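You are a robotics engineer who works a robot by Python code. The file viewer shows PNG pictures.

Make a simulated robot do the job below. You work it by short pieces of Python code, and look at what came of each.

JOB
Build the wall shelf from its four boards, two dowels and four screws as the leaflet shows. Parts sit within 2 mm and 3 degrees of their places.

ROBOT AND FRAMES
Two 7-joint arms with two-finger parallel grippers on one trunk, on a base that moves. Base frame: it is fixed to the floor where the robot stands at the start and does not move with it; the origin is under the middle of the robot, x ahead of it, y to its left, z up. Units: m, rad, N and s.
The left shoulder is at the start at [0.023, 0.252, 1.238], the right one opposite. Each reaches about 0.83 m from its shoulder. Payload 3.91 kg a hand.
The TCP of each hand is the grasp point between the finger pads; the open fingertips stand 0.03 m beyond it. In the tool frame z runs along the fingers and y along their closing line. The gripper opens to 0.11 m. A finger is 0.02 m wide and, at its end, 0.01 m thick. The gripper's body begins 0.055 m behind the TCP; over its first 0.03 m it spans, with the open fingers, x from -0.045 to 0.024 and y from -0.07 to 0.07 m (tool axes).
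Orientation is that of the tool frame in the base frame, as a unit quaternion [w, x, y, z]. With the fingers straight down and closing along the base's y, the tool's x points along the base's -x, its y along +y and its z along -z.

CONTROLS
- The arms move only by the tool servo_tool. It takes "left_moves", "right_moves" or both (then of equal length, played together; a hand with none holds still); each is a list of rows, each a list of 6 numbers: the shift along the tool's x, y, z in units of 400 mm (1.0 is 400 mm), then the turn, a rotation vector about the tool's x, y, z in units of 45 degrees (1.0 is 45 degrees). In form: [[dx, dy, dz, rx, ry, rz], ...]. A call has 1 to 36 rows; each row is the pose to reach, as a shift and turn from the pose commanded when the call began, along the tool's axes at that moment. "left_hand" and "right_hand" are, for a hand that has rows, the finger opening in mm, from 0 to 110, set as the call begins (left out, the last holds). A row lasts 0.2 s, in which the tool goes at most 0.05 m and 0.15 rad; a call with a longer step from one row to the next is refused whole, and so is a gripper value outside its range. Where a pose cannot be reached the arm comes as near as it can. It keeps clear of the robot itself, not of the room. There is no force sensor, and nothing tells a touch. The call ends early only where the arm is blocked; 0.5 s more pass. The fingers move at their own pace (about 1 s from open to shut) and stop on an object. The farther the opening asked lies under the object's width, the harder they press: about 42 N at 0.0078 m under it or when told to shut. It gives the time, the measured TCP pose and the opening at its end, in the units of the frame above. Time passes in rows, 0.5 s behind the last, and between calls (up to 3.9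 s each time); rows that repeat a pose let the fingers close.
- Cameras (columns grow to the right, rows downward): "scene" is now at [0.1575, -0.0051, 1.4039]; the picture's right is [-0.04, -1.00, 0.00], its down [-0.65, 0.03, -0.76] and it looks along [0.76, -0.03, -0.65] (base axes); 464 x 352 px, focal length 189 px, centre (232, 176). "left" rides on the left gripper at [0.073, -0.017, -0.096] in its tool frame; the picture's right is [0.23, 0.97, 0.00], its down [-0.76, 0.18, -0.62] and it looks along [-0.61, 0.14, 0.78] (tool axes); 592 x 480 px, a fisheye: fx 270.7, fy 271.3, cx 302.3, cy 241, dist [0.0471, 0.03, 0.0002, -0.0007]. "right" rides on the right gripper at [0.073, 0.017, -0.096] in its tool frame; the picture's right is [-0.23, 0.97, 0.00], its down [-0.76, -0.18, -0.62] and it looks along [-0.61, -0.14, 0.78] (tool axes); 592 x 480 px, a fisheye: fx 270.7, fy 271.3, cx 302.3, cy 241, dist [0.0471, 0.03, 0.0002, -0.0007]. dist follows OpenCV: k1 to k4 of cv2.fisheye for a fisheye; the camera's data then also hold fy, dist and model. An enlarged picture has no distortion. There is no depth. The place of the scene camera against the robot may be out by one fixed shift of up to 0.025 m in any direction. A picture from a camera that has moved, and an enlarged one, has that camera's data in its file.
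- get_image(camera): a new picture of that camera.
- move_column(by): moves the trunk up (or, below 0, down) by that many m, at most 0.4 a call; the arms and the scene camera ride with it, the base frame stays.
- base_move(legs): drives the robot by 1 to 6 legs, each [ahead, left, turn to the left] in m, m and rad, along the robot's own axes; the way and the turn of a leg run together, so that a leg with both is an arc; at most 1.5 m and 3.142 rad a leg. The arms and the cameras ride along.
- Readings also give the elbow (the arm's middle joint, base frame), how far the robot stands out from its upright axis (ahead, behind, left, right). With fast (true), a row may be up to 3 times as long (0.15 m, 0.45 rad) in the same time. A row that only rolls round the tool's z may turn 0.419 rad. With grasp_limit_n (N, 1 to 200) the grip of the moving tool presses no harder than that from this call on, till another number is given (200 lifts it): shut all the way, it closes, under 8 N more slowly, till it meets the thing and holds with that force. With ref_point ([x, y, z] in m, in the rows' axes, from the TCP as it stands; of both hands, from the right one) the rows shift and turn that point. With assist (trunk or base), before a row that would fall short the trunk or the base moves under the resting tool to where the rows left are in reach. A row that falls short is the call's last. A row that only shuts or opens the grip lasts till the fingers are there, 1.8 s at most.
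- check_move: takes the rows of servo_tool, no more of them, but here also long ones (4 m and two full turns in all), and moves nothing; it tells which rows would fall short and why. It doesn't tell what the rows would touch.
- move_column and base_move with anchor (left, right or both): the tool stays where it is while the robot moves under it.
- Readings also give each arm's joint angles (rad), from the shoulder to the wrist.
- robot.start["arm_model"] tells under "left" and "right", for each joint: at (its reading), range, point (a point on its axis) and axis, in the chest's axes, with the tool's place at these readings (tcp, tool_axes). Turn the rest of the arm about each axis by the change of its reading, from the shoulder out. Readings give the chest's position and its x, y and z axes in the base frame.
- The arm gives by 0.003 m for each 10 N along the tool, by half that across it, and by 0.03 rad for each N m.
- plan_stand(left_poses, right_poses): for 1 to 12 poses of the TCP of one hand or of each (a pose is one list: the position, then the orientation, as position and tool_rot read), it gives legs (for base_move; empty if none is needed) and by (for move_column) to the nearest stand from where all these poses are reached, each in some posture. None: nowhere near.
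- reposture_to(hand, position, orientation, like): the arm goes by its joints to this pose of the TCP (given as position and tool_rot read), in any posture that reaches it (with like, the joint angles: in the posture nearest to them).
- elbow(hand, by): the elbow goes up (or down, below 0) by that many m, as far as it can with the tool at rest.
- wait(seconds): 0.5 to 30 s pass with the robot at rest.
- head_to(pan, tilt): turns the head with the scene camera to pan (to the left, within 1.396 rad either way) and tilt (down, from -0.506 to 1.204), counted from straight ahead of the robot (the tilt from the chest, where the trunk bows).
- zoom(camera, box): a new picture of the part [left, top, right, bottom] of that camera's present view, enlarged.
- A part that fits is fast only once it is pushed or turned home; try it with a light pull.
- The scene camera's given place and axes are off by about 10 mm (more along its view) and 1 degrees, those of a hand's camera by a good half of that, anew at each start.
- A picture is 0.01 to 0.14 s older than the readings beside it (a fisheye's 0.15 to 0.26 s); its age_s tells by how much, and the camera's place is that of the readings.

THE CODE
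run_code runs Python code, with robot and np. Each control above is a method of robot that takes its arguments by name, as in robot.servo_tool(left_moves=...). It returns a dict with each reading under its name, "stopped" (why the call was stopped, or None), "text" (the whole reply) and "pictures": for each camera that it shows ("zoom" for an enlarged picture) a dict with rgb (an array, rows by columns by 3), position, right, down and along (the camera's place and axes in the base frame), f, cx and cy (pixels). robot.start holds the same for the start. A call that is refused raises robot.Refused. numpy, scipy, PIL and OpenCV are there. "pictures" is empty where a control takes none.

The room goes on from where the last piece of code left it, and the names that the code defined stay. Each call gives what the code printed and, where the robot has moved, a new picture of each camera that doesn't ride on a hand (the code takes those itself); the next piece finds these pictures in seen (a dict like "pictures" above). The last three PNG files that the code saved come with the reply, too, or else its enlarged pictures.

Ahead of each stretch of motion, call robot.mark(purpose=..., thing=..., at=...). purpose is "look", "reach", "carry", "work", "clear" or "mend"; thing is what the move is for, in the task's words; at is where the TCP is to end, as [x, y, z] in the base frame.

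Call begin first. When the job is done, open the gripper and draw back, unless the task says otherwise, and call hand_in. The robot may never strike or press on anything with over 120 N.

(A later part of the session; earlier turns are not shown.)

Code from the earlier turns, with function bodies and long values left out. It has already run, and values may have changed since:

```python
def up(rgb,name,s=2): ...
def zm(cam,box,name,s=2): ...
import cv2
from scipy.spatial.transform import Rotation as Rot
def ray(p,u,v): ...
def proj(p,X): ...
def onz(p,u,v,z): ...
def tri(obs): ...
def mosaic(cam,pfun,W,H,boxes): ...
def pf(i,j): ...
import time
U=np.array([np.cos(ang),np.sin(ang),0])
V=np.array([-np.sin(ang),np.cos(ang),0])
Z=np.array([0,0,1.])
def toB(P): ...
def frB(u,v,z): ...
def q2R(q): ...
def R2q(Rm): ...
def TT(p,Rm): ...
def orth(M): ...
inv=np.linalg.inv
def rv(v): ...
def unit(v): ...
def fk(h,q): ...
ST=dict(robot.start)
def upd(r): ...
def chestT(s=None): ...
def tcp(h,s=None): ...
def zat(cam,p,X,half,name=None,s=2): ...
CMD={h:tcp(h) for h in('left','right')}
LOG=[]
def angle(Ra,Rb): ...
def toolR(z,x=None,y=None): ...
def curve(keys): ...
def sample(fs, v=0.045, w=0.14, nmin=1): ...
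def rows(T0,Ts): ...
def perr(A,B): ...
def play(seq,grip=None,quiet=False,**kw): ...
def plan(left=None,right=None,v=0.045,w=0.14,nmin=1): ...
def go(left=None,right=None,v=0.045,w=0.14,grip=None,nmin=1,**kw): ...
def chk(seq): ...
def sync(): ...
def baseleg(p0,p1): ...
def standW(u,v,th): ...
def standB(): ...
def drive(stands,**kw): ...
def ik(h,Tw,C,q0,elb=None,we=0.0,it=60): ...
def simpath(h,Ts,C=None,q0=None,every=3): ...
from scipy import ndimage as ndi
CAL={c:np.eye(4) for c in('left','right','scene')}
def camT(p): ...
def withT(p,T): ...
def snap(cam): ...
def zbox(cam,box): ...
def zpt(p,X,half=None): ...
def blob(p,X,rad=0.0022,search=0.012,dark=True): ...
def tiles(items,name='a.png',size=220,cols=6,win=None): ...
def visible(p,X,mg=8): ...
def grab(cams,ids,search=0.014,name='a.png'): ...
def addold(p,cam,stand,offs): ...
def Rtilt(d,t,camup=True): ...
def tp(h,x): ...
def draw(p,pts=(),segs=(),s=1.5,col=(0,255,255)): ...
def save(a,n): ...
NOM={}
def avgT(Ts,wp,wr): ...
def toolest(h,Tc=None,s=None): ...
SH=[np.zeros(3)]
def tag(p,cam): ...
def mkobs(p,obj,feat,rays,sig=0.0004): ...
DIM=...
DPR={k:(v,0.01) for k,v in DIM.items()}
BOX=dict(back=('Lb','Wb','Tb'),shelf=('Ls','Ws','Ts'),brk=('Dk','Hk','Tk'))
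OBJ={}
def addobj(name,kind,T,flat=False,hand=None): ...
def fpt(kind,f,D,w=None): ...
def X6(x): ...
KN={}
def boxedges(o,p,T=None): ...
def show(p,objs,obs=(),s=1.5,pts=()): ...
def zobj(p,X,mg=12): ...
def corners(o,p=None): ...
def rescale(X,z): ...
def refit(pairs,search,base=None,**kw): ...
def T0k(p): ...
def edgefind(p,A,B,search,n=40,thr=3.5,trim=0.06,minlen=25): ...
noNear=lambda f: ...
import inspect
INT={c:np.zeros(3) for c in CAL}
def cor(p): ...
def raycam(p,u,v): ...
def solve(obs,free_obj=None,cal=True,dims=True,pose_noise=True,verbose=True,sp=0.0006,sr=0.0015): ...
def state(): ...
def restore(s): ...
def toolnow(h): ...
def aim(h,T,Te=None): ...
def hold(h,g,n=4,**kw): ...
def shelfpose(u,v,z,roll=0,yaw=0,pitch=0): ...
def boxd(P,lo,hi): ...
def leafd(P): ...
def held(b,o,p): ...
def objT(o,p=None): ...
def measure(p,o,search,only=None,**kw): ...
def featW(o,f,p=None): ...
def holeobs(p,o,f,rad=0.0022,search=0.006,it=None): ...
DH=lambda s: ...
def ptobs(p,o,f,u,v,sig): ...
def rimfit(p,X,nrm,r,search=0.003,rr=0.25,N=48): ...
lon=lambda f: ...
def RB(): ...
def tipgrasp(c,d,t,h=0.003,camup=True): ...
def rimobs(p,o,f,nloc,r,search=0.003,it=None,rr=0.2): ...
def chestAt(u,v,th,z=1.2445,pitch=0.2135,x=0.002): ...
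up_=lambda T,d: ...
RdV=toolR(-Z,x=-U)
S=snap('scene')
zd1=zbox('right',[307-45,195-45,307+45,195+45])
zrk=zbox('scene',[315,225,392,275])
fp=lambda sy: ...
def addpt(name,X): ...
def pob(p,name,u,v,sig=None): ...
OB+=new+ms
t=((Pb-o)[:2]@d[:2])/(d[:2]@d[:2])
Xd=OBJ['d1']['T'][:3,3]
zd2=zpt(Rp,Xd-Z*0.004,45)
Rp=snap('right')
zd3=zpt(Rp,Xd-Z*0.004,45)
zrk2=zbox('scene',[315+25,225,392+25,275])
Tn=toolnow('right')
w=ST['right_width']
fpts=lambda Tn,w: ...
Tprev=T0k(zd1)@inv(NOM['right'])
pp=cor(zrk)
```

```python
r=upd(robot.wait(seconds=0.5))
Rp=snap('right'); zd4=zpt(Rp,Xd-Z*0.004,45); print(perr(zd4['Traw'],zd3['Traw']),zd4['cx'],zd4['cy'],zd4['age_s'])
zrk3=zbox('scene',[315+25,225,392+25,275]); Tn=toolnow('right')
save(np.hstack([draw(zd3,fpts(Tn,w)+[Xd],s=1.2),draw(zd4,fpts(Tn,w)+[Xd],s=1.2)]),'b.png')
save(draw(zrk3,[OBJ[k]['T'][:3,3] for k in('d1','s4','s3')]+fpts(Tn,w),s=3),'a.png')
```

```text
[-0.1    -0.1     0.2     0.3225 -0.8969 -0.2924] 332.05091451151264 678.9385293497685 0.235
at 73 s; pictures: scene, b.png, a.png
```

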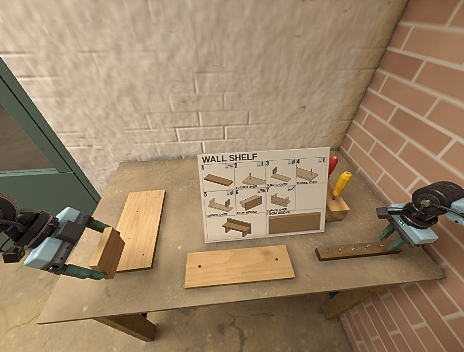

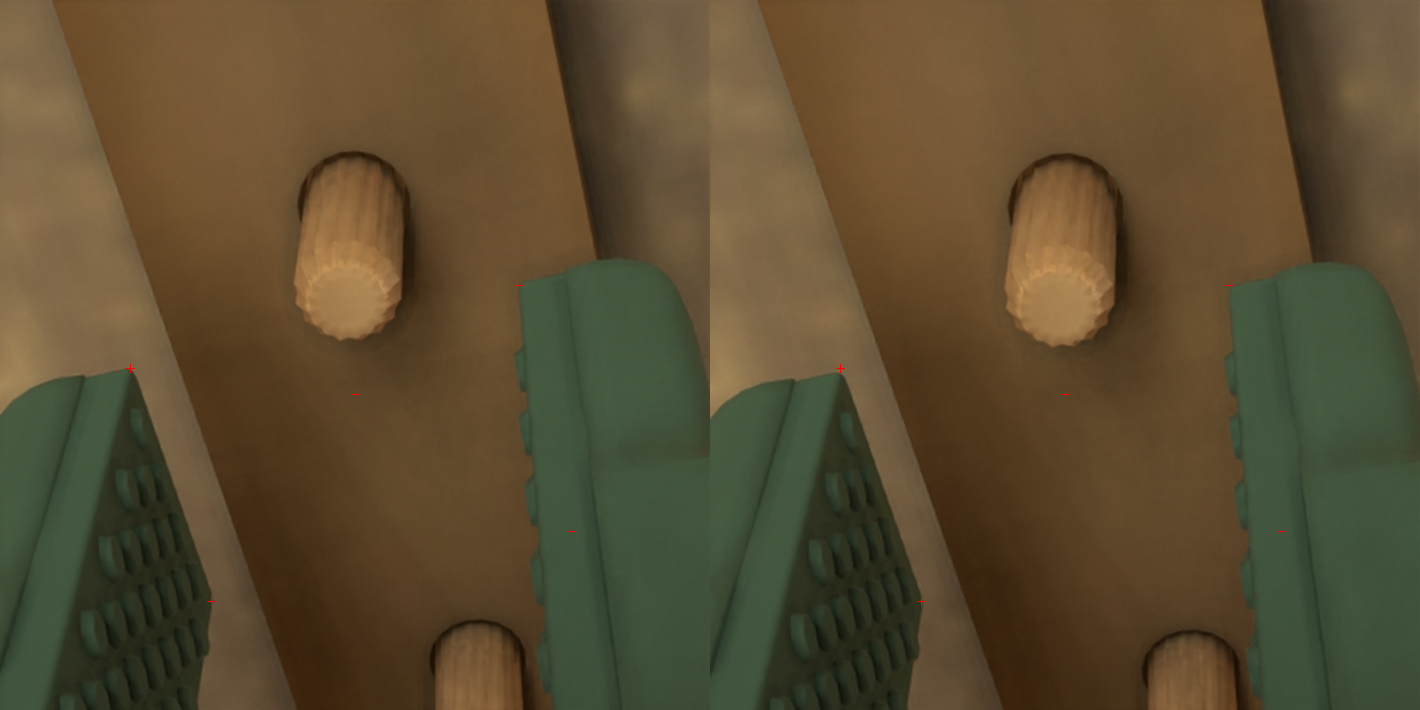

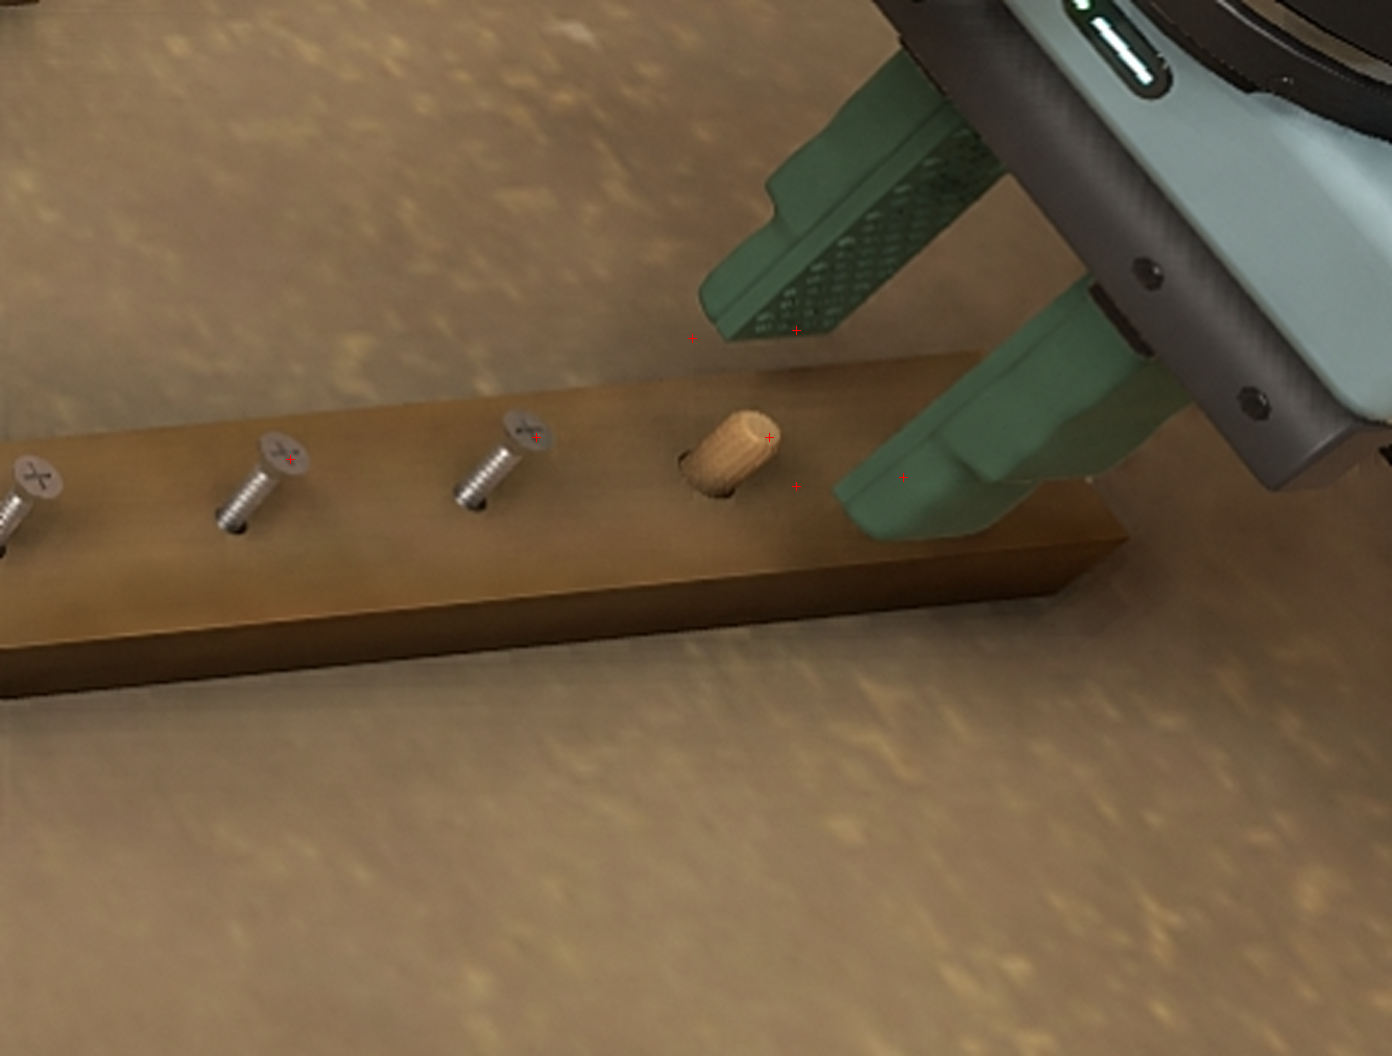

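```python
def sample(fs,v=0.045,w=0.14,nmin=1):
    S_=np.linspace(0,1,121); Ts={h:[f(s) for s in S_] for h,f in fs.items()}
    c=np.zeros(len(S_))
    for i in range(1,len(S_)):
        c[i]=c[i-1]+max(1e-6,*[max(np.linalg.norm(T[i][:3,3]-T[i-1][:3,3])/v,angle(T[i][:3,:3],T[i-1][:3,:3])/w) for T in Ts.values()])
    tail=[0.7,0.38,0.13,0.02] if SOFT[0] else [0.75,0.4]
    n=max(nmin,3 if SOFT[0] else 1)
    while True:
        wt=np.minimum(1,(np.arange(n)+1)/2.5); k=min(n,len(tail)); wt[n-k:]=np.minimum(wt[n-k:],tail[-k:])
        if c[-1]/wt.sum()*wt.max()<=1.0: break
        n+=1
    ss=np.interp(np.cumsum(wt)/wt.sum()*c[-1],c,S_)
    return {h:[f(s) for s in ss] for h,f in fs.items()}
SOFT=[True]
LOOSE={('left',17.0):(0.005,0.03),('left',20.3):(0.004,0.012),('left',32.5):(0.003,0.012),('right',32.5):(0.003,0.012),('right',34.1):(0.002,0.003),('left',44.7):(0.004,0.005),('right',71.1):(0.006,0.003),('left',14.6):(0.002,0.003),('right',14.6):(0.002,0.003)}
print(sorted({b['key'] for b in OB}))
src=inspect.getsource(solve) if False else None
_old=solve
import types
code_patch=None
def solve(obs,free_obj=None,cal=True,dims=True,pose_noise=True,verbose=True,sp=0.0006,sr=0.0015):
    objs=[o for o in (free_obj if free_obj is not None else OBJ) if any(b['obj']==o for b in obs) and o not in('fL','fR')]
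    ih=[b['obj']=='finger' or OBJ[b['obj']]['hand']==b['cam'] for b in obs]
    keys=sorted({b['key'] for b,i in zip(obs,ih) if not i}|{b['hk'] for b,i in zip(obs,ih) if not i and b.get('hk')},key=str) if pose_noise else []
    stands=sorted({b['stand'] for b,i in zip(obs,ih) if not i and not OBJ[b['obj']]['hand']}); dn=(list(DIM) if dims is True else list(dims or []))
    idx={};n=0
    def al(k,m):
        nonlocal n; idx[k]=np.arange(n,n+m); n+=m
    cams=(['left','right','scene'] if cal is True else list(cal or []))
    for c in cams: al(('cal',c),6); al(('int',c),3)
    if 'scene' in cams: al('sh',3)
    for d in dn: al(('d',d),1)
    for o in objs: al(('o',o),6)
    for k in keys: al(('k',k),6)
    for s in stands[:-1]: al(('s',s),3)
    x0=np.zeros(n)
    for c in cams: x0[idx['cal',c]]=np.r_[CAL[c][:3,3],Rot.from_matrix(CAL[c][:3,:3]).as_rotvec()]; x0[idx['int',c]]=INT[c]
    if 'scene' in cams: x0[idx['sh']]=SH[0]
    for d in dn: x0[idx['d',d]]=DIM[d]
    for k in keys: x0[idx['k',k]]=KN.get(k,np.zeros(6))
    def X6f(x): return TT(x[:3],cv2.Rodrigues(np.ascontiguousarray(x[3:6]))[0])
    def unpack(x,g=None,base=None):
        if base is not None and g!='sh' and g[0] in('k','s'): return base
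        C={c:(X6f(x[idx['cal',c]]) if c in cams else CAL[c]) for c in CAL}; sh=x[idx['sh']] if 'sh' in idx else SH[0]
        I={c:(x[idx['int',c]] if c in cams else INT[c]) for c in CAL}
        D=dict(DIM); D.update({d:x[idx['d',d]][0] for d in dn})
        Ob={o:(OBJ[o]['T']@X6f(x[idx['o',o]]) if o in objs else OBJ[o]['T']) for o in OBJ}
        for o in OBJ:
            if OBJ[o].get('par'): Ob[o]=Ob[OBJ[o]['par'][0]]@OBJ[o]['par'][1](D)
        return C,sh,D,Ob,I
    def robs(i,x,U_,cache):
        C,sh,D,Ob,I=U_; b=obs[i]; c=b['cam']; hh=OBJ[b['obj']]['hand'] if b['obj']!='finger' else None
        if ih[i]: Tc=NOM[c]@C[c]
        else:
            kk=(b['key'],bool(hh))
            if kk not in cache:
                Tc=b['T0']
                if ('k',b['key']) in idx: Tc=Tc@X6f(x[idx['k',b['key']]])
                Tc=Tc@C[c]
                if c=='scene': Tc[:3,3]+=X6f(np.array([0,0,0,0,0,b['hd']],float))[:3,:3]@sh
                if ('s',b['stand']) in idx and not hh: e=x[idx['s',b['stand']]]; Tc=TT(Tc[:3,3]+[e[0],e[1],0],X6f(np.array([0,0,0,0,0,e[2]]))[:3,:3]@Tc[:3,:3])
                cache[kk]=Tc
            Tc=cache[kk]
        if b['obj']=='finger': To=np.eye(4); kind=None
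        else:
            To=Ob[b['obj']]; kind=OBJ[b['obj']]['kind']
            if hh and not ih[i]:
                Th=b['Th']
                if ('k',b.get('hk')) in idx: Th=Th@NOM[hh]@X6f(x[idx['k',b['hk']]])@inv(NOM[hh])
                To=Th@To
        P=[Tc[:3,:3].T@(To[:3,:3]@fpt(kind,f,D,b['w'])+To[:3,3]-Tc[:3,3]) for f in b['feat']]
        d=b['d']*[1+I[c][0],1+I[c][0],1]+b['d'][:,2:3]*[I[c][1],I[c][2],0]; d=d/np.sqrt((d*d).sum(1))[:,None]
        if len(P)==1: e=P[0]/np.sqrt(P[0]@P[0])-d[0]
        else:
            A,B=P; nn=np.array([A[1]*B[2]-A[2]*B[1],A[2]*B[0]-A[0]*B[2],A[0]*B[1]-A[1]*B[0]]); e=d@nn/np.sqrt(nn@nn)
            if b.get('rad'):
                ax=(B-A)/np.linalg.norm(B-A); dist=np.linalg.norm(A-ax*(A@ax)); e=e-b['side']*(D[b['rad']]/2 if isinstance(b['rad'],str) else b['rad'])/dist*np.sqrt(1-(d@ax)**2)
        return e/b['sig']
    ks={k:np.array([LOOSE.get(k,(sp,sr))[0]]*3+[LOOSE.get(k,(sp,sr))[1]]*3)*(1.4 if k[0]=='scene' else 1) for k in keys}
    lin_i=np.concatenate([idx['k',k] for k in keys]+[idx['s',s] for s in stands[:-1]]+[idx['o',o] for o in objs]+[np.zeros(0,int)]).astype(int)
    lin_s=np.concatenate([ks[k] for k in keys]+[np.ones(3)*0.002 for s in stands[:-1]]+[np.array([.03]*3+[.3]*3) for o in objs]+[np.zeros(0)])
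    def prior(x,U_):
        C,sh,D,Ob,I=U_; pr=[x[lin_i]/lin_s]
        for c in cams: pr.append(x[idx['cal',c]]/np.array([.006]*3+[.012]*3 if c!='scene' else [.01]*3+[.017]*3)); pr.append(I[c]/[0.02,0.006,0.006])
        if 'sh' in idx: pr.append(sh/0.012)
        pr.append([(D[d]-DPR[d][0])/DPR[d][1] for d in dn])
        for o in objs:
            if callable(OBJ[o]['flat']): pr.append(OBJ[o]['flat'](Ob[o],D,Ob))
            elif OBJ[o]['flat']:
                T=Ob[o]; pr.append([T[0,2]/0.0005,T[1,2]/0.0005,(T[2,3]-D['zt']-D[BOX[OBJ[o]['kind']][2]]/2)/0.0003])
        return np.concatenate(pr)
    dep={};grp={}
    for g,ii in idx.items():
        if g=='sh': L_=[i for i,b in enumerate(obs) if b['cam']=='scene']
        elif g[0] in('cal','int'): L_=[i for i,b in enumerate(obs) if b['cam']==g[1]]
        elif g[0]=='o': L_=[i for i,b in enumerate(obs) if b['obj']==g[1]]
        elif g[0]=='k': L_=[i for i,b in enumerate(obs) if b['key']==g[1] or b.get('hk')==g[1]]
        elif g[0]=='s': L_=[i for i,b in enumerate(obs) if b['stand']==g[1]]
        else: L_=list(range(len(obs)))
        for j in ii: dep[j]=L_; grp[j]=g
    x=x0.copy()
    for it in range(12):
        U_=unpack(x); ca={}; E=[robs(i,x,U_,ca) for i in range(len(obs))]; off=np.r_[0,np.cumsum([len(e) for e in E])]; pr=prior(x,U_)
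        if it<3 or it%3==0:
            J=np.zeros((off[-1]+len(pr),n))
            for j in range(n):
                y=x.copy(); y[j]+=1e-6; U2=unpack(y,grp[j],U_); ca={}
                for i in dep[j]: J[off[i]:off[i+1],j]=(robs(i,y,U2,ca)-E[i])*1e6
                J[off[-1]:,j]=(prior(y,U2)-pr)*1e6
        e=np.concatenate(E); w=np.r_[(1+e*e/4)**(-0.25 if it<3 else -0.5),np.ones(len(pr))]; rr=np.r_[e,pr]*w; Jw=J*w[:,None]
        Hs=Jw.T@Jw; dx=-np.linalg.solve(Hs,Jw.T@rr); x=x+dx
        if np.abs(dx).max()<2e-5 and it>=3: break
    U_=unpack(x); C,sh,D,Ob,I=U_; sd=np.sqrt(np.diag(inv(Hs))); ca={}
    for i,b in enumerate(obs): b['res']=float(np.abs(robs(i,x,U_,ca)).max())
    CAL.update(C); SH[0]=np.array(sh); DIM.update(D); INT.update({c:np.array(I[c]) for c in I})
    for o in objs: OBJ[o]['T']=Ob[o]
    KN.update({k:x[idx['k',k]] for k in keys})
    if verbose:
        print('cost %.1f n %d obs %d'%(rr@rr,n,len(obs)))
        for c in cams: print(c,(x[idx['cal',c]]*1000).round(1),(sd[idx['cal',c]]*1000).round(1),'int',(I[c]*1000).round(1),(sd[idx['int',c]]*1000).round(1))
        if 'sh' in idx: print('sh',(sh*1000).round(1))
        if dn: print(' '.join('%s=%.1f(%.1f)'%(d,DIM[d]*1000,sd[idx['d',d]][0]*1000) for d in dn if sd[idx['d',d]][0]<0.9*DPR[d][1]))
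        for o in objs[-4:]: print(o,toB(Ob[o][:3,3]) if not OBJ[o]['hand'] else Ob[o][:3,3],'sd',(sd[idx['o',o]]*1000).round(1))
        print('bad',[(b['key'],b['obj'],b['feat'],round(b['res'],1)) for b in obs if b['res']>4][:12])
addobj('fR',None,np.eye(4),hand='right'); addobj('fL',None,np.eye(4),hand='left')
def fingobs(p,h,sx,sy,u,v,sig=None):
    b=ptobs(p,'fR' if h=='right' else 'fL',('f',sx,sy,0),u,v,sig or 1.0/p['f']); b['w']=ST[h+'_width']; return b
new=[fingobs(zrk3,'right',1,1,728/3,341/3),fingobs(zrk3,'right',-1,1,832/3,333/3),fingobs(zrk3,'right',1,-1,835/3,491/3)]
new+=[pob(zrk3,'d1',760/3,431/3),pob(zrk3,'s4',527/3,431/3),pob(zrk3,'s3',284/3,454/3),pob(zd4,'d1',349/1.2,305/1.2)]
Rp=snap('right'); z=zpt(Rp,OBJ['s4']['T'][:3,3]); b=blob(z,OBJ['s4']['T'][:3,3],rad=0.004,search=0.015,dark=False); print(b)
new+=[pob(z,'s4',b[0],b[1])]
S=snap('scene'); new+=rimobs(S,'shelf1',DH(-1),[0,0,-1],0.0045)+rimobs(S,'shelf1',DH(1),[0,0,-1],0.0045)
OBJ['s4b']['flat']=lambda T,D,Ob:[(T[2,3]-D['zt']-0.0235)/0.001]
t=time.time(); solve(OB+new); print(time.time()-t); print({k:(v*1000).round(1) for k,v in KN.items()})
tiles([(z,b[0],b[1],'')],'a.png',win=90)
```

```text
[('left', 14.6), ('left', 17.0), ('left', 20.3), ('left', 22.5), ('left', 32.5), ('left', 44.7), ('left', 46.3), ('right', 14.6), ('right', 20.3), ('right', 32.5), ('right', 34.1), ('right', 39.7), ('right', 71.1), ('scene', 14.6), ('scene', 20.3), ('scene', 32.5), ('scene', 39.7), ('scene', 44.7), ('scene', 61.7), ('scene', 71.1)]
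None
Traceback (most recent call last):
  File "code60", line 132, in <module>
    new+=[pob(z,'s4',b[0],b[1])]
                     ~^^^
TypeError: 'NoneType' object is not subscriptable
at 73 s; pictures: 383_zoom.png
```

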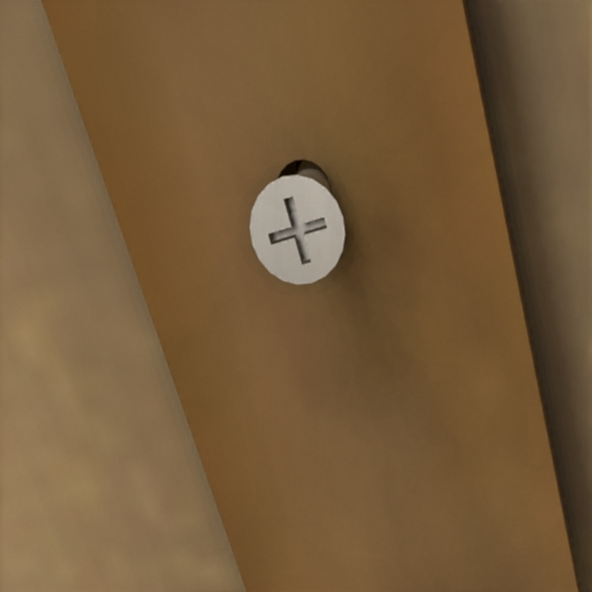

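```python
def headfind(z,X,rad=0.004):
    uv=proj(z,X); im=z['rgb'].astype(float); sat=(im[...,0]-im[...,2])/(im[...,0]+1)
    r=rad*z['f']/((X-z['position'])@z['along'])
    m=(sat<0.27)&(im[...,0]>=im[...,1]-2)&(im.mean(2)>70); m=ndi.binary_fill_holes(ndi.binary_closing(m,iterations=2)); 
    k=max(1,int(r*0.55)); m=cv2.morphologyEx(m.astype(np.uint8),cv2.MORPH_OPEN,cv2.getStructuringElement(cv2.MORPH_ELLIPSE,(2*k+1,2*k+1)))
    lab,n=ndi.label(m); best=None
    for i in range(1,n+1):
        yy,xx=np.nonzero(lab==i); d=np.hypot(xx.mean()-uv[0],yy.mean()-uv[1])
        if 0.3<len(xx)/(np.pi*r*r)<2 and(best is None or d<best[0]): best=(d,xx.mean()+.5,yy.mean()+.5)
    return None if best is None else best[1:]
b=headfind(z,OBJ['s4']['T'][:3,3]); print(b)
new+=[pob(z,'s4',297.5,229.5)]
S=snap('scene'); new+=rimobs(S,'shelf1',DH(-1),[0,0,-1],0.0045)+rimobs(S,'shelf1',DH(1),[0,0,-1],0.0045)
OBJ['s4b']['flat']=lambda T,D,Ob:[(T[2,3]-D['zt']-0.0235)/0.001]
t=time.time(); solve(OB+new); print(time.time()-t); print({k:(v*1000).round(1) for k,v in KN.items()})
save(draw(cor(zrk3),[OBJ[k]['T'][:3,3] for k in('d1','s4','s3')]+fpts(toolnow('right'),w),s=2),'a.png')
```

```text
(np.float64(297.5510528893242), np.float64(229.60235063663075))
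cost 95.2 n 262 obs 154
left [ 9.3  4.9  3.7  7.   7.8 11.2] [0.5 0.6 1.2 2.9 3.  1.3] int [2.1 2.1 0.1] [8.2 4.  3.8]
right [  4.7   5.9   0.2  -2.9 -13.3  -4.9] [0.5 0.6 0.8 4.1 4.1 1.8] int [-3.3  0.3  0.4] [4.2 3.7 4. ]
scene [ 8.   1.7 -3.3 -7.2 -3.4 -8.9] [2.9 6.  5.5 3.3 2.2 1.5] int [ 5.8  0.4 -5.1] [3.6 1.7 3.4]
sh [-2.8  9.8  4.7]
zt=800.3(0.8) Lb=320.2(0.7) Wb=145.3(0.4) Tb=18.0(0.3) ha=119.1(0.3) hb=42.5(0.2) hc=55.0(0.2) hd=-16.5(0.1) Ls=320.2(0.6) Ws=99.7(0.2) Ts=16.7(0.2) Dk=89.7(0.3) Hk=79.8(0.2) Tk=17.1(0.2) fx=9.8(0.1) fy=0.9(0.1) da=119.2(0.2) db=-5.1(0.1)
d1 [0.9997 0.0963 0.839 ] sd [  0.8   0.7   1.3 300.  300.  300. ]
s4 [0.9544 0.0975 0.8442] sd [  0.7   0.6   1.1 300.  300.  300. ]
s3 [0.9089 0.0971 0.8448] sd [  0.7   0.7   1.1 300.  300.  300. ]
s4b [0.9535 0.096  0.8234] sd [  0.7   0.7   1.  300.  300.  300. ]
bad []
2.139298439025879
{('left', 's0'): array([ 0.2, -0.1,  0.1,  0. ,  0.4,  0.2]), ('left', 's1'): array([ 0. ,  0.1, -0. , -0.3, -0. ,  0.2]), ('left', 14.6): array([ 0.7, -0.2,  0.3,  0.9, -1.3, -2.1]), ('left', 17.0): array([ -1.4,   1.6,   0.1,   1.3,   5.5, -22.6]), ('left', 20.3): array([ -0.5,   1. ,   0.8,  -9.2,   5.9, -16.1]), ('left', 22.5): array([-0. , -0.1,  0.1,  0. ,  0.1, -0.1]), ('right', 's0'): array([-0.1,  0.1, -0. , -0.2, -0.2,  0.1]), ('right', 14.6): array([-0.4, -0.3,  0.5,  0.2, -0.6, -0.3]), ('scene', 14.6): array([ 0. ,  0.1,  0.2,  0. ,  0.6, -0.1]), ('scene', 20.3): array([ 0.1, -0.3, -0.5,  0.1,  0.9, -0.3]), ('right', 32.5): array([ 1.1, -1.2, -0.8, -3. , -6.6, -5. ]), ('scene', 32.5): array([-0.2,  0.2,  0.1, -0. , -1.2, -0.2]), ('left', 32.5): array([ 0.5, -0.4, -1.8, -2.2,  1.5, -0. ]), ('right', 34.1): array([ 0.9,  2.8, -3.8, -1.1,  1.3, -1.4]), ('left', 34.1): array([-0. , -0.1, -0.4,  0.3, -0.1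, -0.4]), ('scene', 39.7): array([ 0.1, -0.1,  0.3,  0.5,  0. , -0.7]), ('right', 39.7): array([-0. ,  0.2,  0.1, -0.1, -0.4,  0.4]), ('left', 44.7): array([ 1.7,  0.1,  0.2, -3.4, -0.8, -0.6]), ('scene', 44.7): array([-0. ,  0.1,  0.2,  0.1,  0.9,  0.3]), ('scene', 61.7): array([ 0.3, -0.2, -0.6, -0.4,  0.2,  0.1]), ('right', 61.7): array([ 0. , -0.2, -0.1,  0.1, -0.1,  0.1]), ('left', 61.7): array([ 0.2, -0.1,  0.1,  0.2,  0.6,  0.5]), ('right', 71.1): array([-0.5, -5.2, -4.2,  0.3,  0.4, -0.5]), ('scene', 71.1): array([-0.2,  0.1,  0.2, -0.2, -0.6,  0.3]), ('right', 72.5): array([-0. ,  0.3, -0. , -0.3, -0.1,  0.1]), ('scene', 72.5): array([-0.1,  0.1,  0.1, -0.2, -0.7,  0.5])}
at 73 s; pictures: a.png
```

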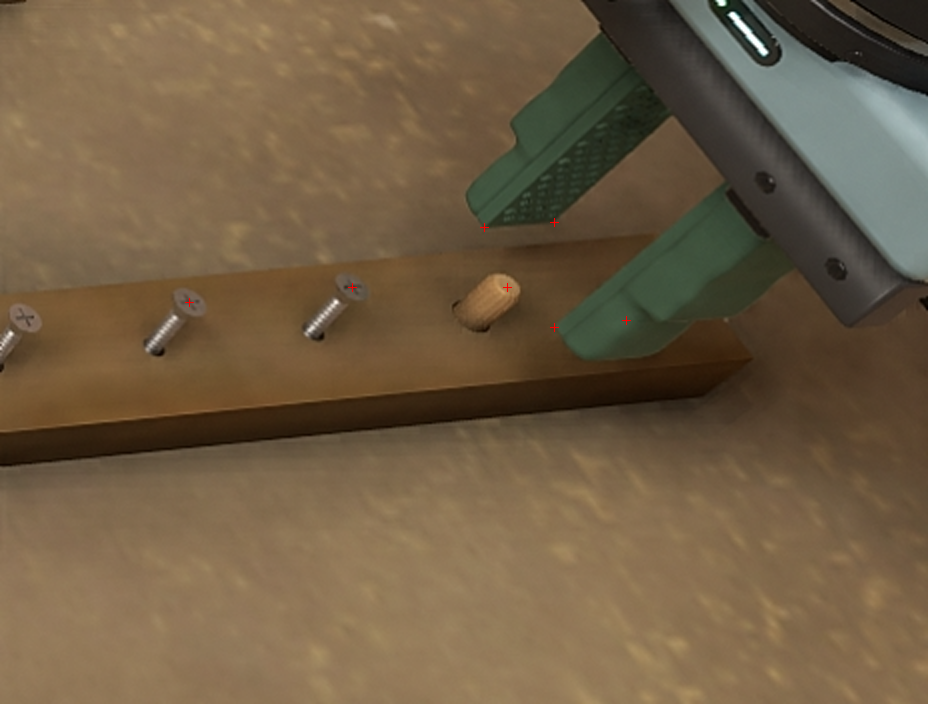

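```python
OB+=new
Xd=OBJ['d1']['T'][:3,3].copy(); Tg=TT(Xd+Z*(0.03-0.011),RdV)
robot.mark(purpose='reach',thing='first dowel',at=[float(x) for x in Tg[:3,3]])
Tc=aim('right',Tg)
r=go(right=[up_(Tc,0.012),Tc],v=0.012)
Rp=snap('right'); za=zpt(Rp,Xd-Z*0.006,45); Tn=toolnow('right')
print((inv(Tn)@np.r_[Xd,1])[:3])
save(draw(za,[Xd]+fpts(Tn,ST['right_width']),s=1.5),'a.png')
```

```text
right B [0.999  0.0964 0.8603] err [-0.6 -0.2  0.6 -1.   2.5  2.7] w 0.0257 elb [ 1.054 -0.185  1.163] q [0.927, 1.304, -1.105, 1.6, -1.796, 1.211, -1.29]
[-0.0003 -0.0002  0.0201]
at 73 s; pictures: scene, a.png
```

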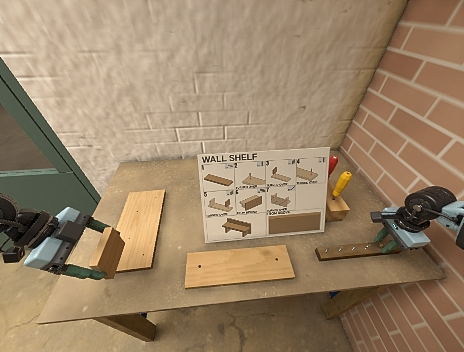

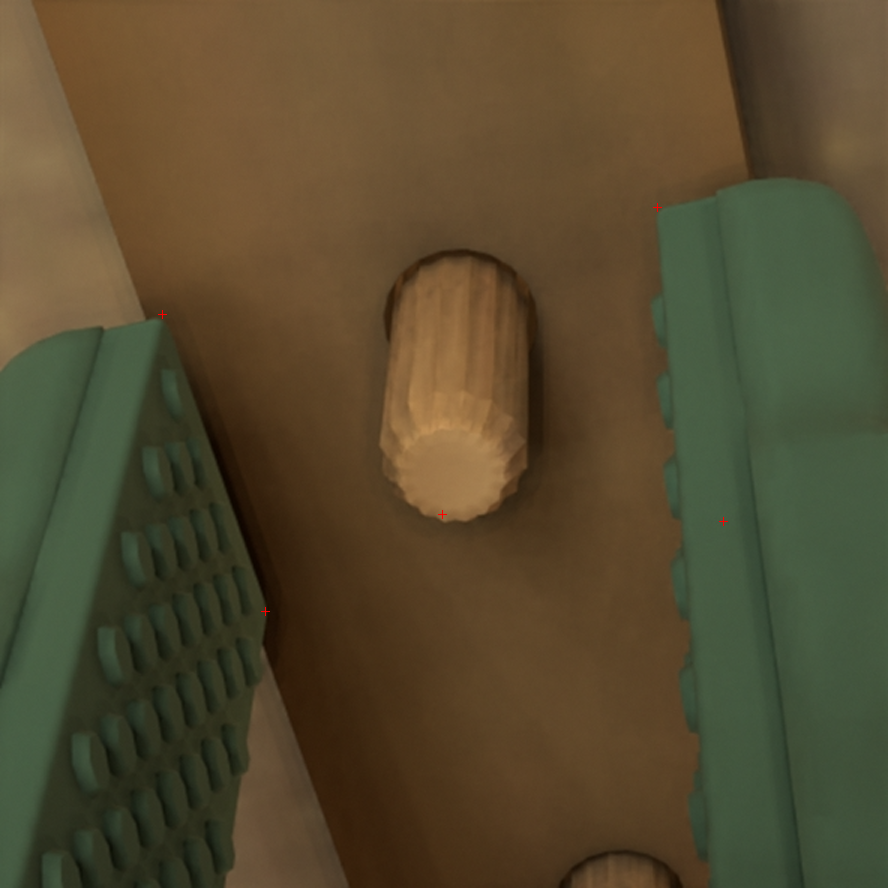

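```python
r=upd(robot.wait(seconds=0.5))
Rp=snap('right'); zb=zpt(Rp,Xd-Z*0.006,45); Tn=toolnow('right'); print(perr(zb['Traw'],za['Traw']),(inv(Tn)@np.r_[Xd,1])[:3], za['cy'],zb['cy'])
zrk3=zbox('scene',[315+25,225,392+25,275])
save(np.hstack([draw(za,[Xd],s=1.2),draw(zb,[Xd]+fpts(Tn,ST['right_width']),s=1.2)]),'a.png'); save(draw(zrk3,[OBJ[k]['T'][:3,3] for k in('d1','s4','s3')]+fpts(Tn,ST['right_width']),s=3),'b.png')
```

```text
[ 0.     -0.1     0.1     0.1876 -0.2556 -0.286 ] [-0.     -0.0001  0.0203] 590.3719966338004 594.1729321521448
at 74 s; pictures: scene, a.png, b.png
```

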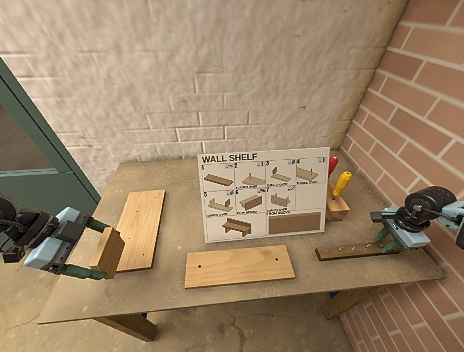

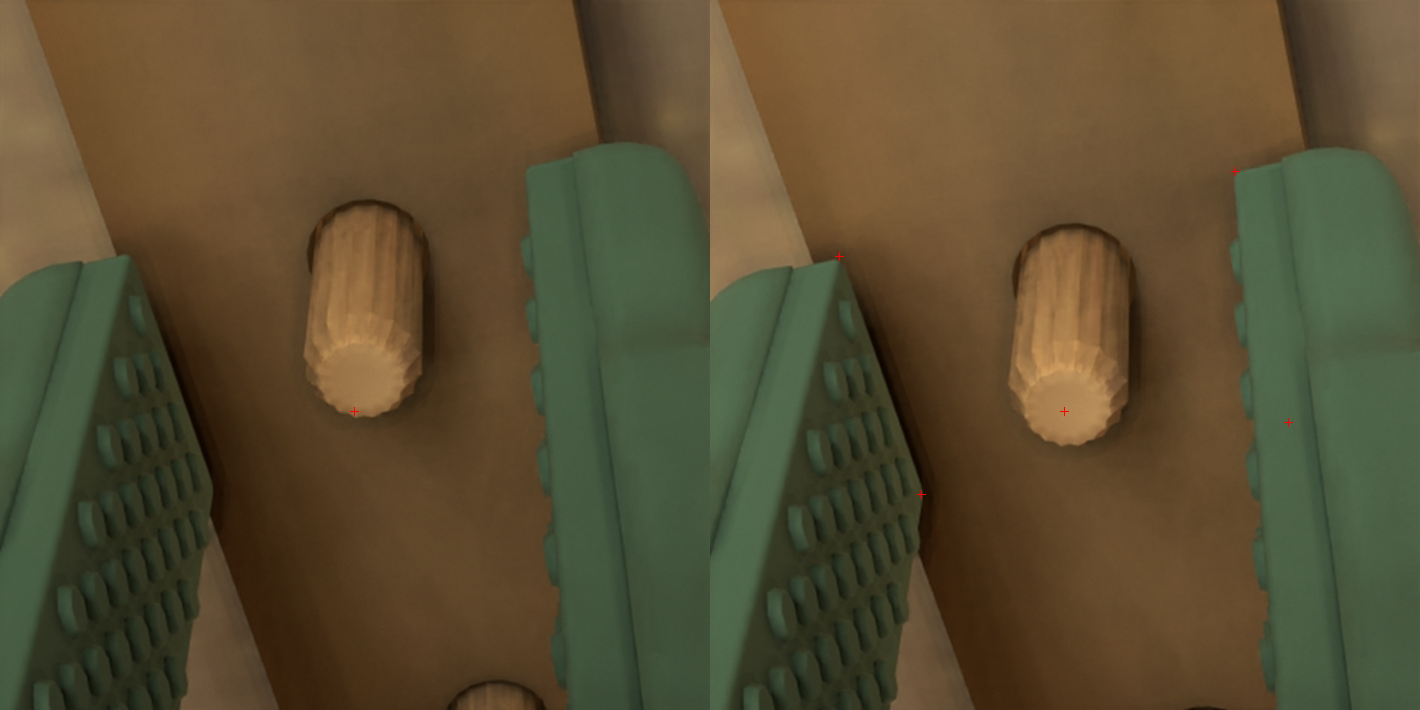

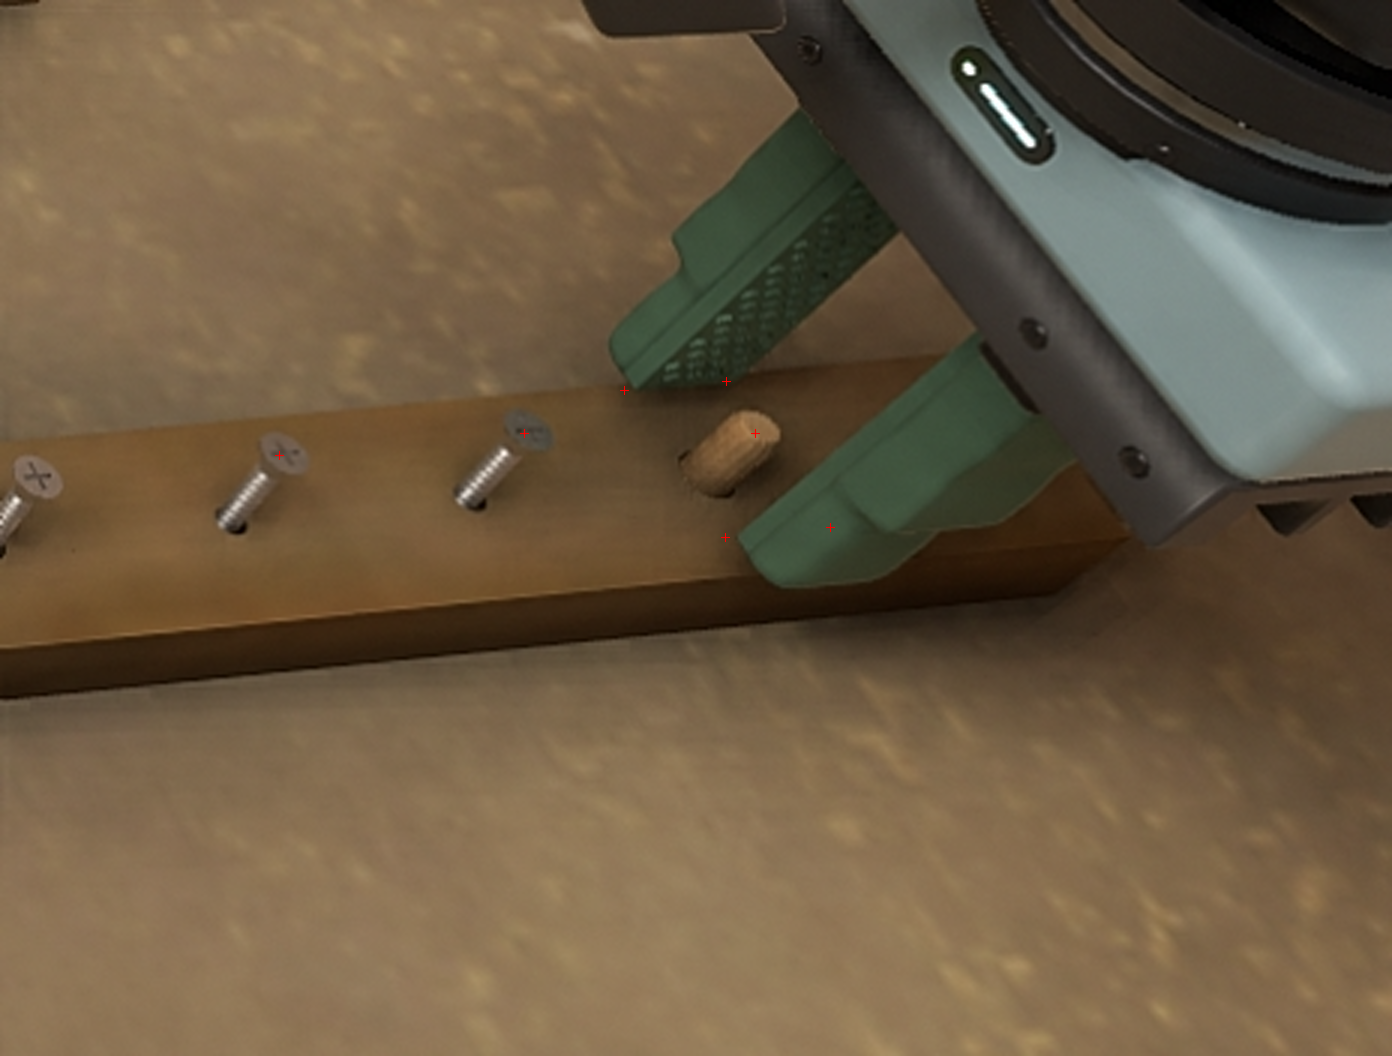

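```python
def rest(): upd(robot.wait(seconds=0.5))
new=[pob(zb,'d1',(1067-710)/1.2,406/1.2),pob(zrk3,'d1',760/3,431/3),pob(zrk3,'s4',527/3,431/3),fingobs(zrk3,'right',1,1,634/3,391/3),fingobs(zrk3,'right',1,-1,738/3,540/3)]
OB+=new; solve(OB,verbose=False); Xd=OBJ['d1']['T'][:3,3].copy(); dtop=(inv(toolnow('right'))@np.r_[Xd,1])[:3]; print(dtop)
r=hold('right',0,1)
Xh=featW('shelf1',DH(-1)); Th=TT(Xh+Z*(0.03+0.02+0.012),RdV)
robot.mark(purpose='carry',thing='first dowel',at=[float(x) for x in Th[:3,3]])
seq=plan(right=[up_(CMD['right'],0.03),up_(CMD['right'],Z*0.062-U*0.05),TT(frB(0.6,0.09,0.915),RdV),Th])
q=simpath('right',seq['right'],every=4); print([toB(T[:3,3]).round(3) for T in seq['right'][:7]])
print('left',toB(objT('br1L')[:3,3]))
```

```text
[0.0004 0.0002 0.0201]
right B [0.9991 0.0964 0.8605] err [-0.6 -0.3  0.8 -1.   2.5  2.7] w 0.0062 elb [ 1.054 -0.185  1.163] q [0.927, 1.306, -1.105, 1.6, -1.796, 1.211, -1.288]
0 e0.0000 [ 0.95  1.33 -1.09  1.63 -1.78  1.25 -1.28] elb [ 1.05 -0.19  1.17] wr [1.   0.1  1.07]
4 e0.0000 [ 1.08  1.22 -1.05  1.99 -1.84  1.53 -0.85] elb [ 1.04 -0.15  1.16] wr [0.86 0.1  1.14]
8 e0.0000 [ 1.13  0.79 -1.16  2.05 -2.01  1.7  -0.43] elb [ 0.95 -0.06  1.09] wr [0.69 0.09 1.12]
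12 e0.0000 [ 1.15  0.3  -1.29  1.78 -2.16  1.74 -0.22] elb [ 0.81 -0.    1.05] wr [0.52 0.09 1.09]
16 e0.0000 [ 1.15  0.02 -1.35  1.5  -2.22  1.69 -0.2 ] elb [0.72 0.   1.05] wr [0.42 0.09 1.07]
17 e0.0000 [ 1.15  0.02 -1.35  1.5  -2.22  1.69 -0.2 ] elb [0.72 0.   1.05] wr [0.42 0.09 1.07]
[array([1.   , 0.097, 0.877]), array([0.985, 0.097, 0.906]), array([0.945, 0.097, 0.924]), array([0.905, 0.097, 0.942]), array([0.862, 0.096, 0.95 ]), array([0.818, 0.095, 0.951]), array([0.774, 0.094, 0.947])]
left [0.2249 0.0763 0.9698]
at 75 s; pictures: scene
```

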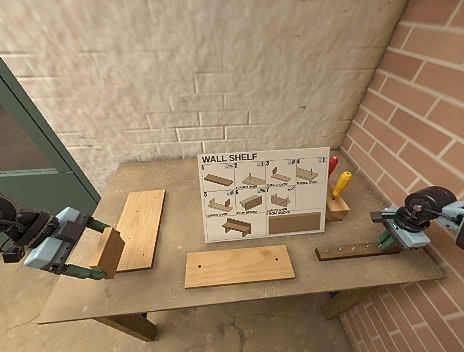

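```python
def seg(keys,v=0.045,w=0.14,soft=False,h='right'):
    SOFT[0]=soft; s=sample({h:curve(keys)},v,w)[h]; SOFT[0]=True; return s
SOFT[0]=True
c0=CMD['right'].copy(); Th=TT(Xh+Z*(0.03+0.02+0.014),RdV)
s=[up_(c0,d) for d in(0.004,0.011,0.02,0.032)]+seg([up_(c0,0.032),up_(c0,Z*0.05-U*0.02),TT(frB(0.85,0.095,0.92),RdV),TT(frB(0.6,0.09,0.905),RdV),Th],soft=True)
print([toB(T[:3,3]).round(3) for T in s[3:9]])
r=play({'right':s}); rest()
Rp=snap('right'); Tn=toolnow('right'); za=zpt(Rp,Tn[:3,3]-Z*0.045,50)
S=snap('scene'); zs=zpt(S,Xh+Z*0.02); Lp=snap('left')
dw=lambda Tn,zs_:[Tn[:3,:3]@(dtop+[0,0,z_])+Tn[:3,3] for z_ in zs_]
save(draw(za,[Xh]+dw(Tn,(0,0.03)),s=1.8),'a.png'); save(draw(zs,[Xh]+dw(Tn,(0,0.03)),s=2),'b.png'); save(draw(Lp,[Xh]+dw(Tn,(0,0.03)),s=1.5),'c.png')
```

```text
[array([0.999, 0.097, 0.892]), array([0.986, 0.097, 0.904]), array([0.957, 0.097, 0.922]), array([0.913, 0.096, 0.924]), array([0.869, 0.095, 0.92 ]), array([0.825, 0.095, 0.921])]
right B [0.4196 0.0866 0.8823] err [-0.6 -1.6  1.3 -1.5  2.4  3.1] w 0.0062 elb [0.717 0.004 1.053] q [1.168, 0.026, -1.365, 1.508, -2.201, 1.688, -0.195]
at 80 s; pictures: scene, a.png, b.png, c.png
```

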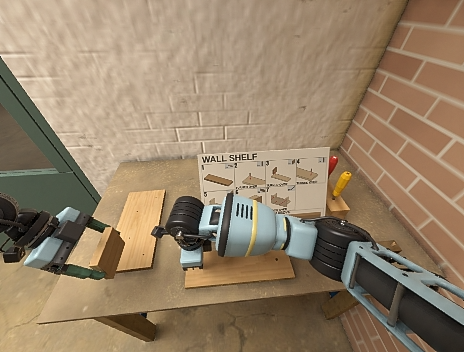

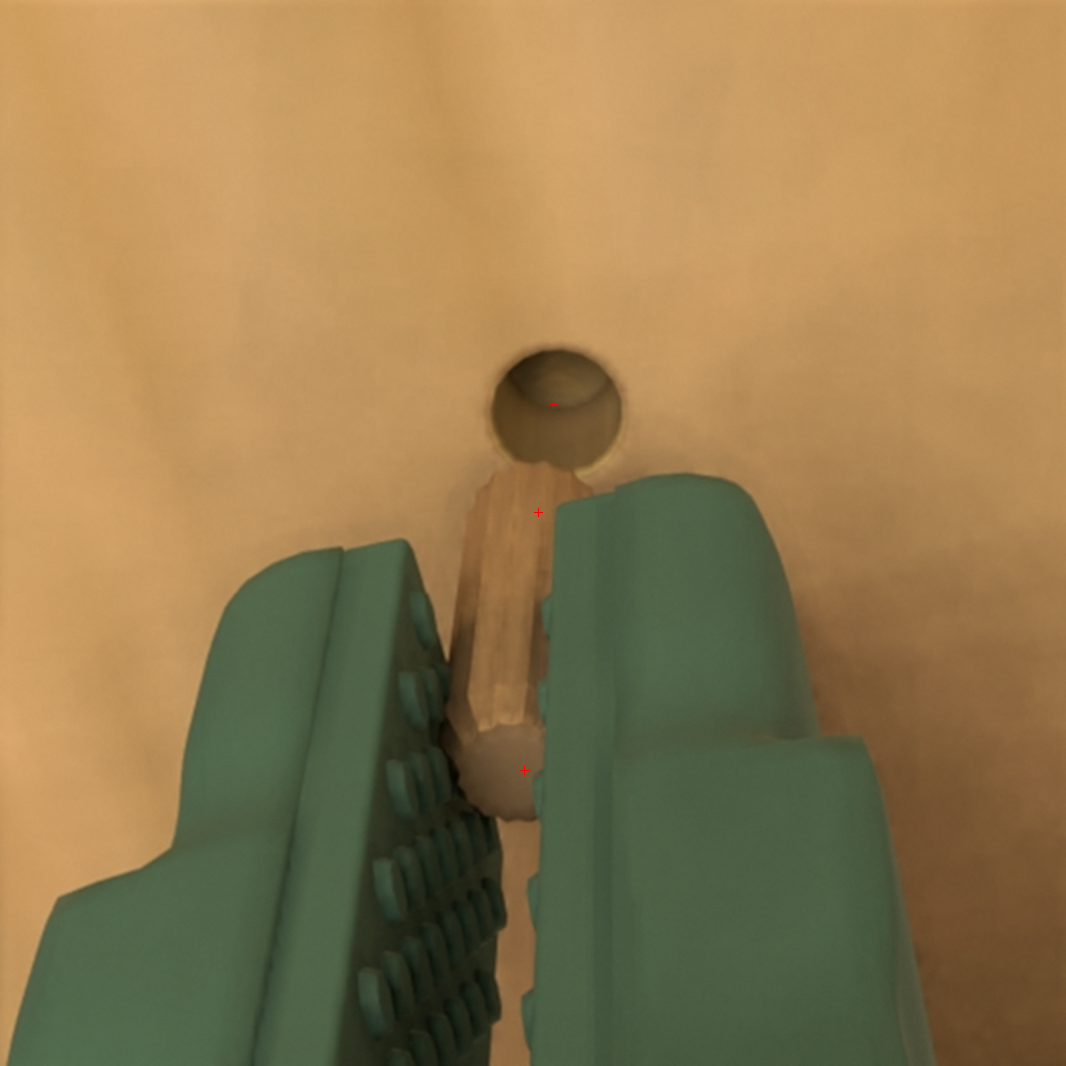

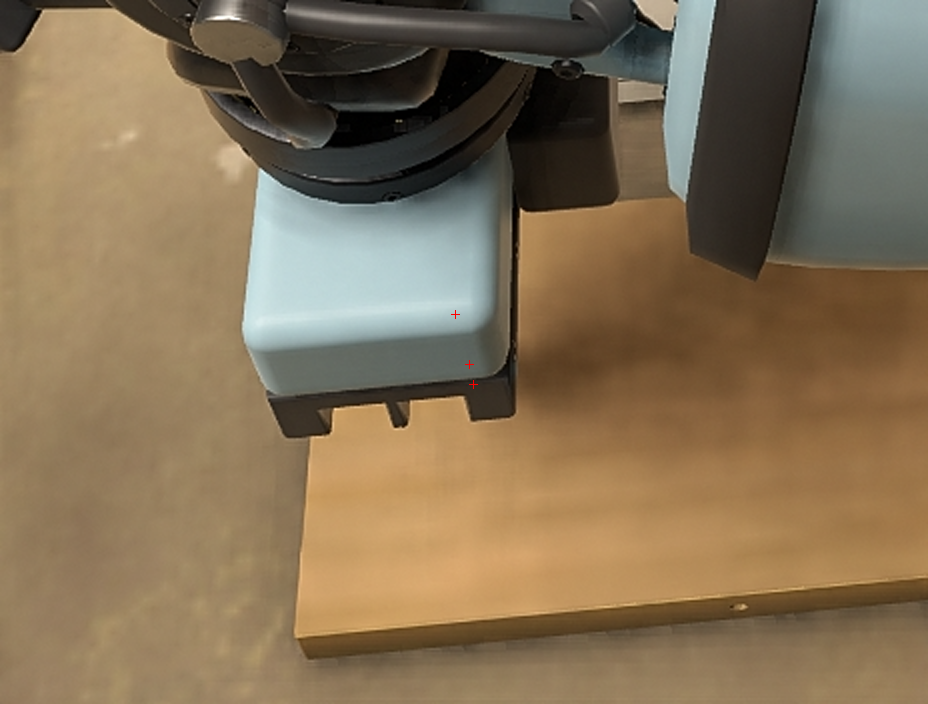

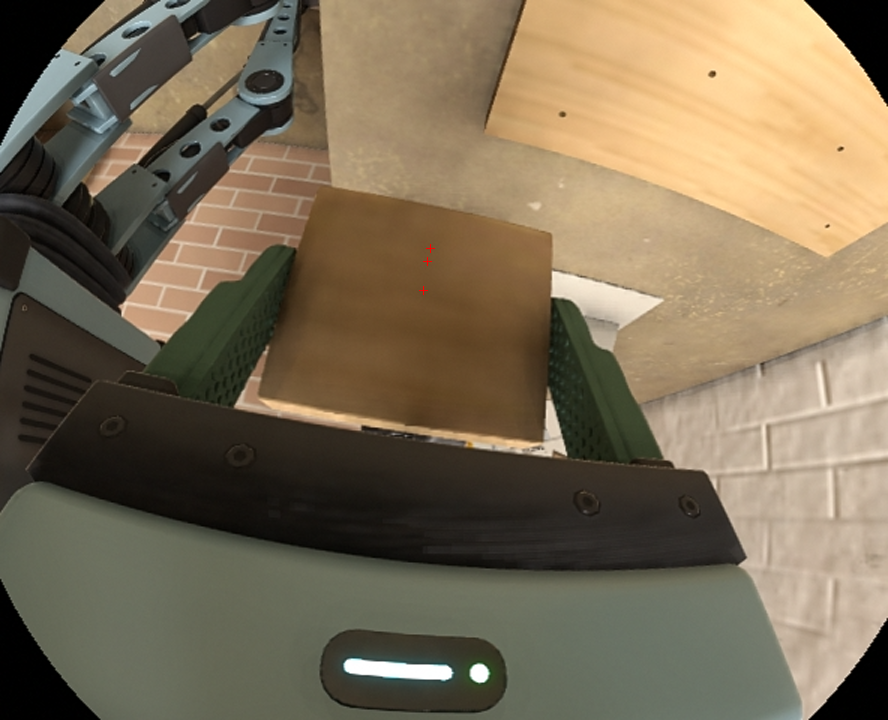

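```python
it=[]; new=rimobs(Rp,'shelf1',DH(-1),[0,0,-1],0.0043,it=it,search=0.002)
for i in range(4): new+=holeobs(Lp,'back0',('h',i,1),search=0.008,it=it)
zz=zobj(Rp,corners('shelf1')[[0,1,2,3]],30); m=measure(zz,'shelf1',0.002,only=lambda f:f[0][3]==-1 and f[1][3]==-1 and not(f[0][1]==1 and f[1][1]==1)); new+=m
solve(OB+new); OB+=[b for b in new if b['res']<5]
tiles(it,'c.png'); save(show(zz,['shelf1'],m,1.2),'b.png')
Xh=featW('shelf1',DH(-1)); dtip=np.array([0.0004,-0.0003,0.0501])
Tt=TT(Xh+Z*0.002-RdV@dtip,RdV)
r=go(right=aim('right',Tt),v=0.01); rest()
Rp=snap('right'); Tn=toolnow('right'); za=zpt(Rp,Xh,45)
tipW=Tn[:3,:3]@dtip+Tn[:3,3]; print((toB(tipW)-toB(Xh))*1000)
ring=lambda C,r_,n=Z:[(C+r_*(np.cos(a)*unit(np.cross(n,V))+np.sin(a)*unit(np.cross(n,np.cross(n,V)))),C+r_*(np.cos(a+.26)*unit(np.cross(n,V))+np.sin(a+.26)*unit(np.cross(n,np.cross(n,V))))) for a in np.arange(0,6.28,.52)]
save(draw(za,[Xh,tipW],ring(Xh,0.0047)+ring(tipW+Z*0.0012,0.004),s=1.8),'a.png')
```

```text
cost 98.3 n 286 obs 167
left [ 9.2  4.6  3.5  6.6  9.3 11. ] [0.4 0.5 0.8 2.6 2.2 1.2] int [0.2 1.3 1.3] [4.8 3.2 3.3]
right [  4.8   5.8   0.3  -3.7 -15.   -5.1] [0.5 0.6 0.7 3.8 3.5 1.7] int [-2.5  1.   0.2] [3.8 3.1 3.7]
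scene [ 7.9  1.6 -3.3 -6.3 -3.8 -8.9] [2.7 6.  5.5 3.2 1.8 1.3] int [ 4.6  0.4 -4.2] [3.3 1.6 3.2]
sh [-3.2  9.6  4.8]
zt=800.1(0.6) Lb=320.1(0.7) Wb=145.2(0.4) Tb=18.0(0.3) ha=119.0(0.3) hb=42.5(0.2) hc=55.0(0.1) hd=-16.5(0.1) Ls=319.9(0.5) Ws=99.7(0.2) Ts=16.7(0.2) Dk=89.7(0.3) Hk=79.8(0.2) Tk=17.1(0.2) fx=9.8(0.1) fy=0.9(0.1) da=119.2(0.2) db=-5.0(0.1)
d1 [0.9994 0.0965 0.8392] sd [  0.6   0.5   1.  300.  300.  300. ]
s4 [0.9543 0.0978 0.8443] sd [  0.5   0.5   0.9 300.  300.  300. ]
s3 [0.9088 0.0973 0.8449] sd [  0.6   0.5   1.  300.  300.  300. ]
s4b [0.9534 0.0962 0.8234] sd [  0.5   0.5   1.  300.  300.  300. ]
bad []
right B [0.4207 0.0897 0.87  ] err [ 1.2 -0.4  1.3  1.1  2.9 -1.9] w 0.0062 elb [0.719 0.004 1.049] q [1.154, 0.026, -1.377, 1.482, -2.215, 1.66, -0.201]
[0.5154 0.7407 2.0998]
at 81 s; pictures: scene, c.png, b.png, a.png
```

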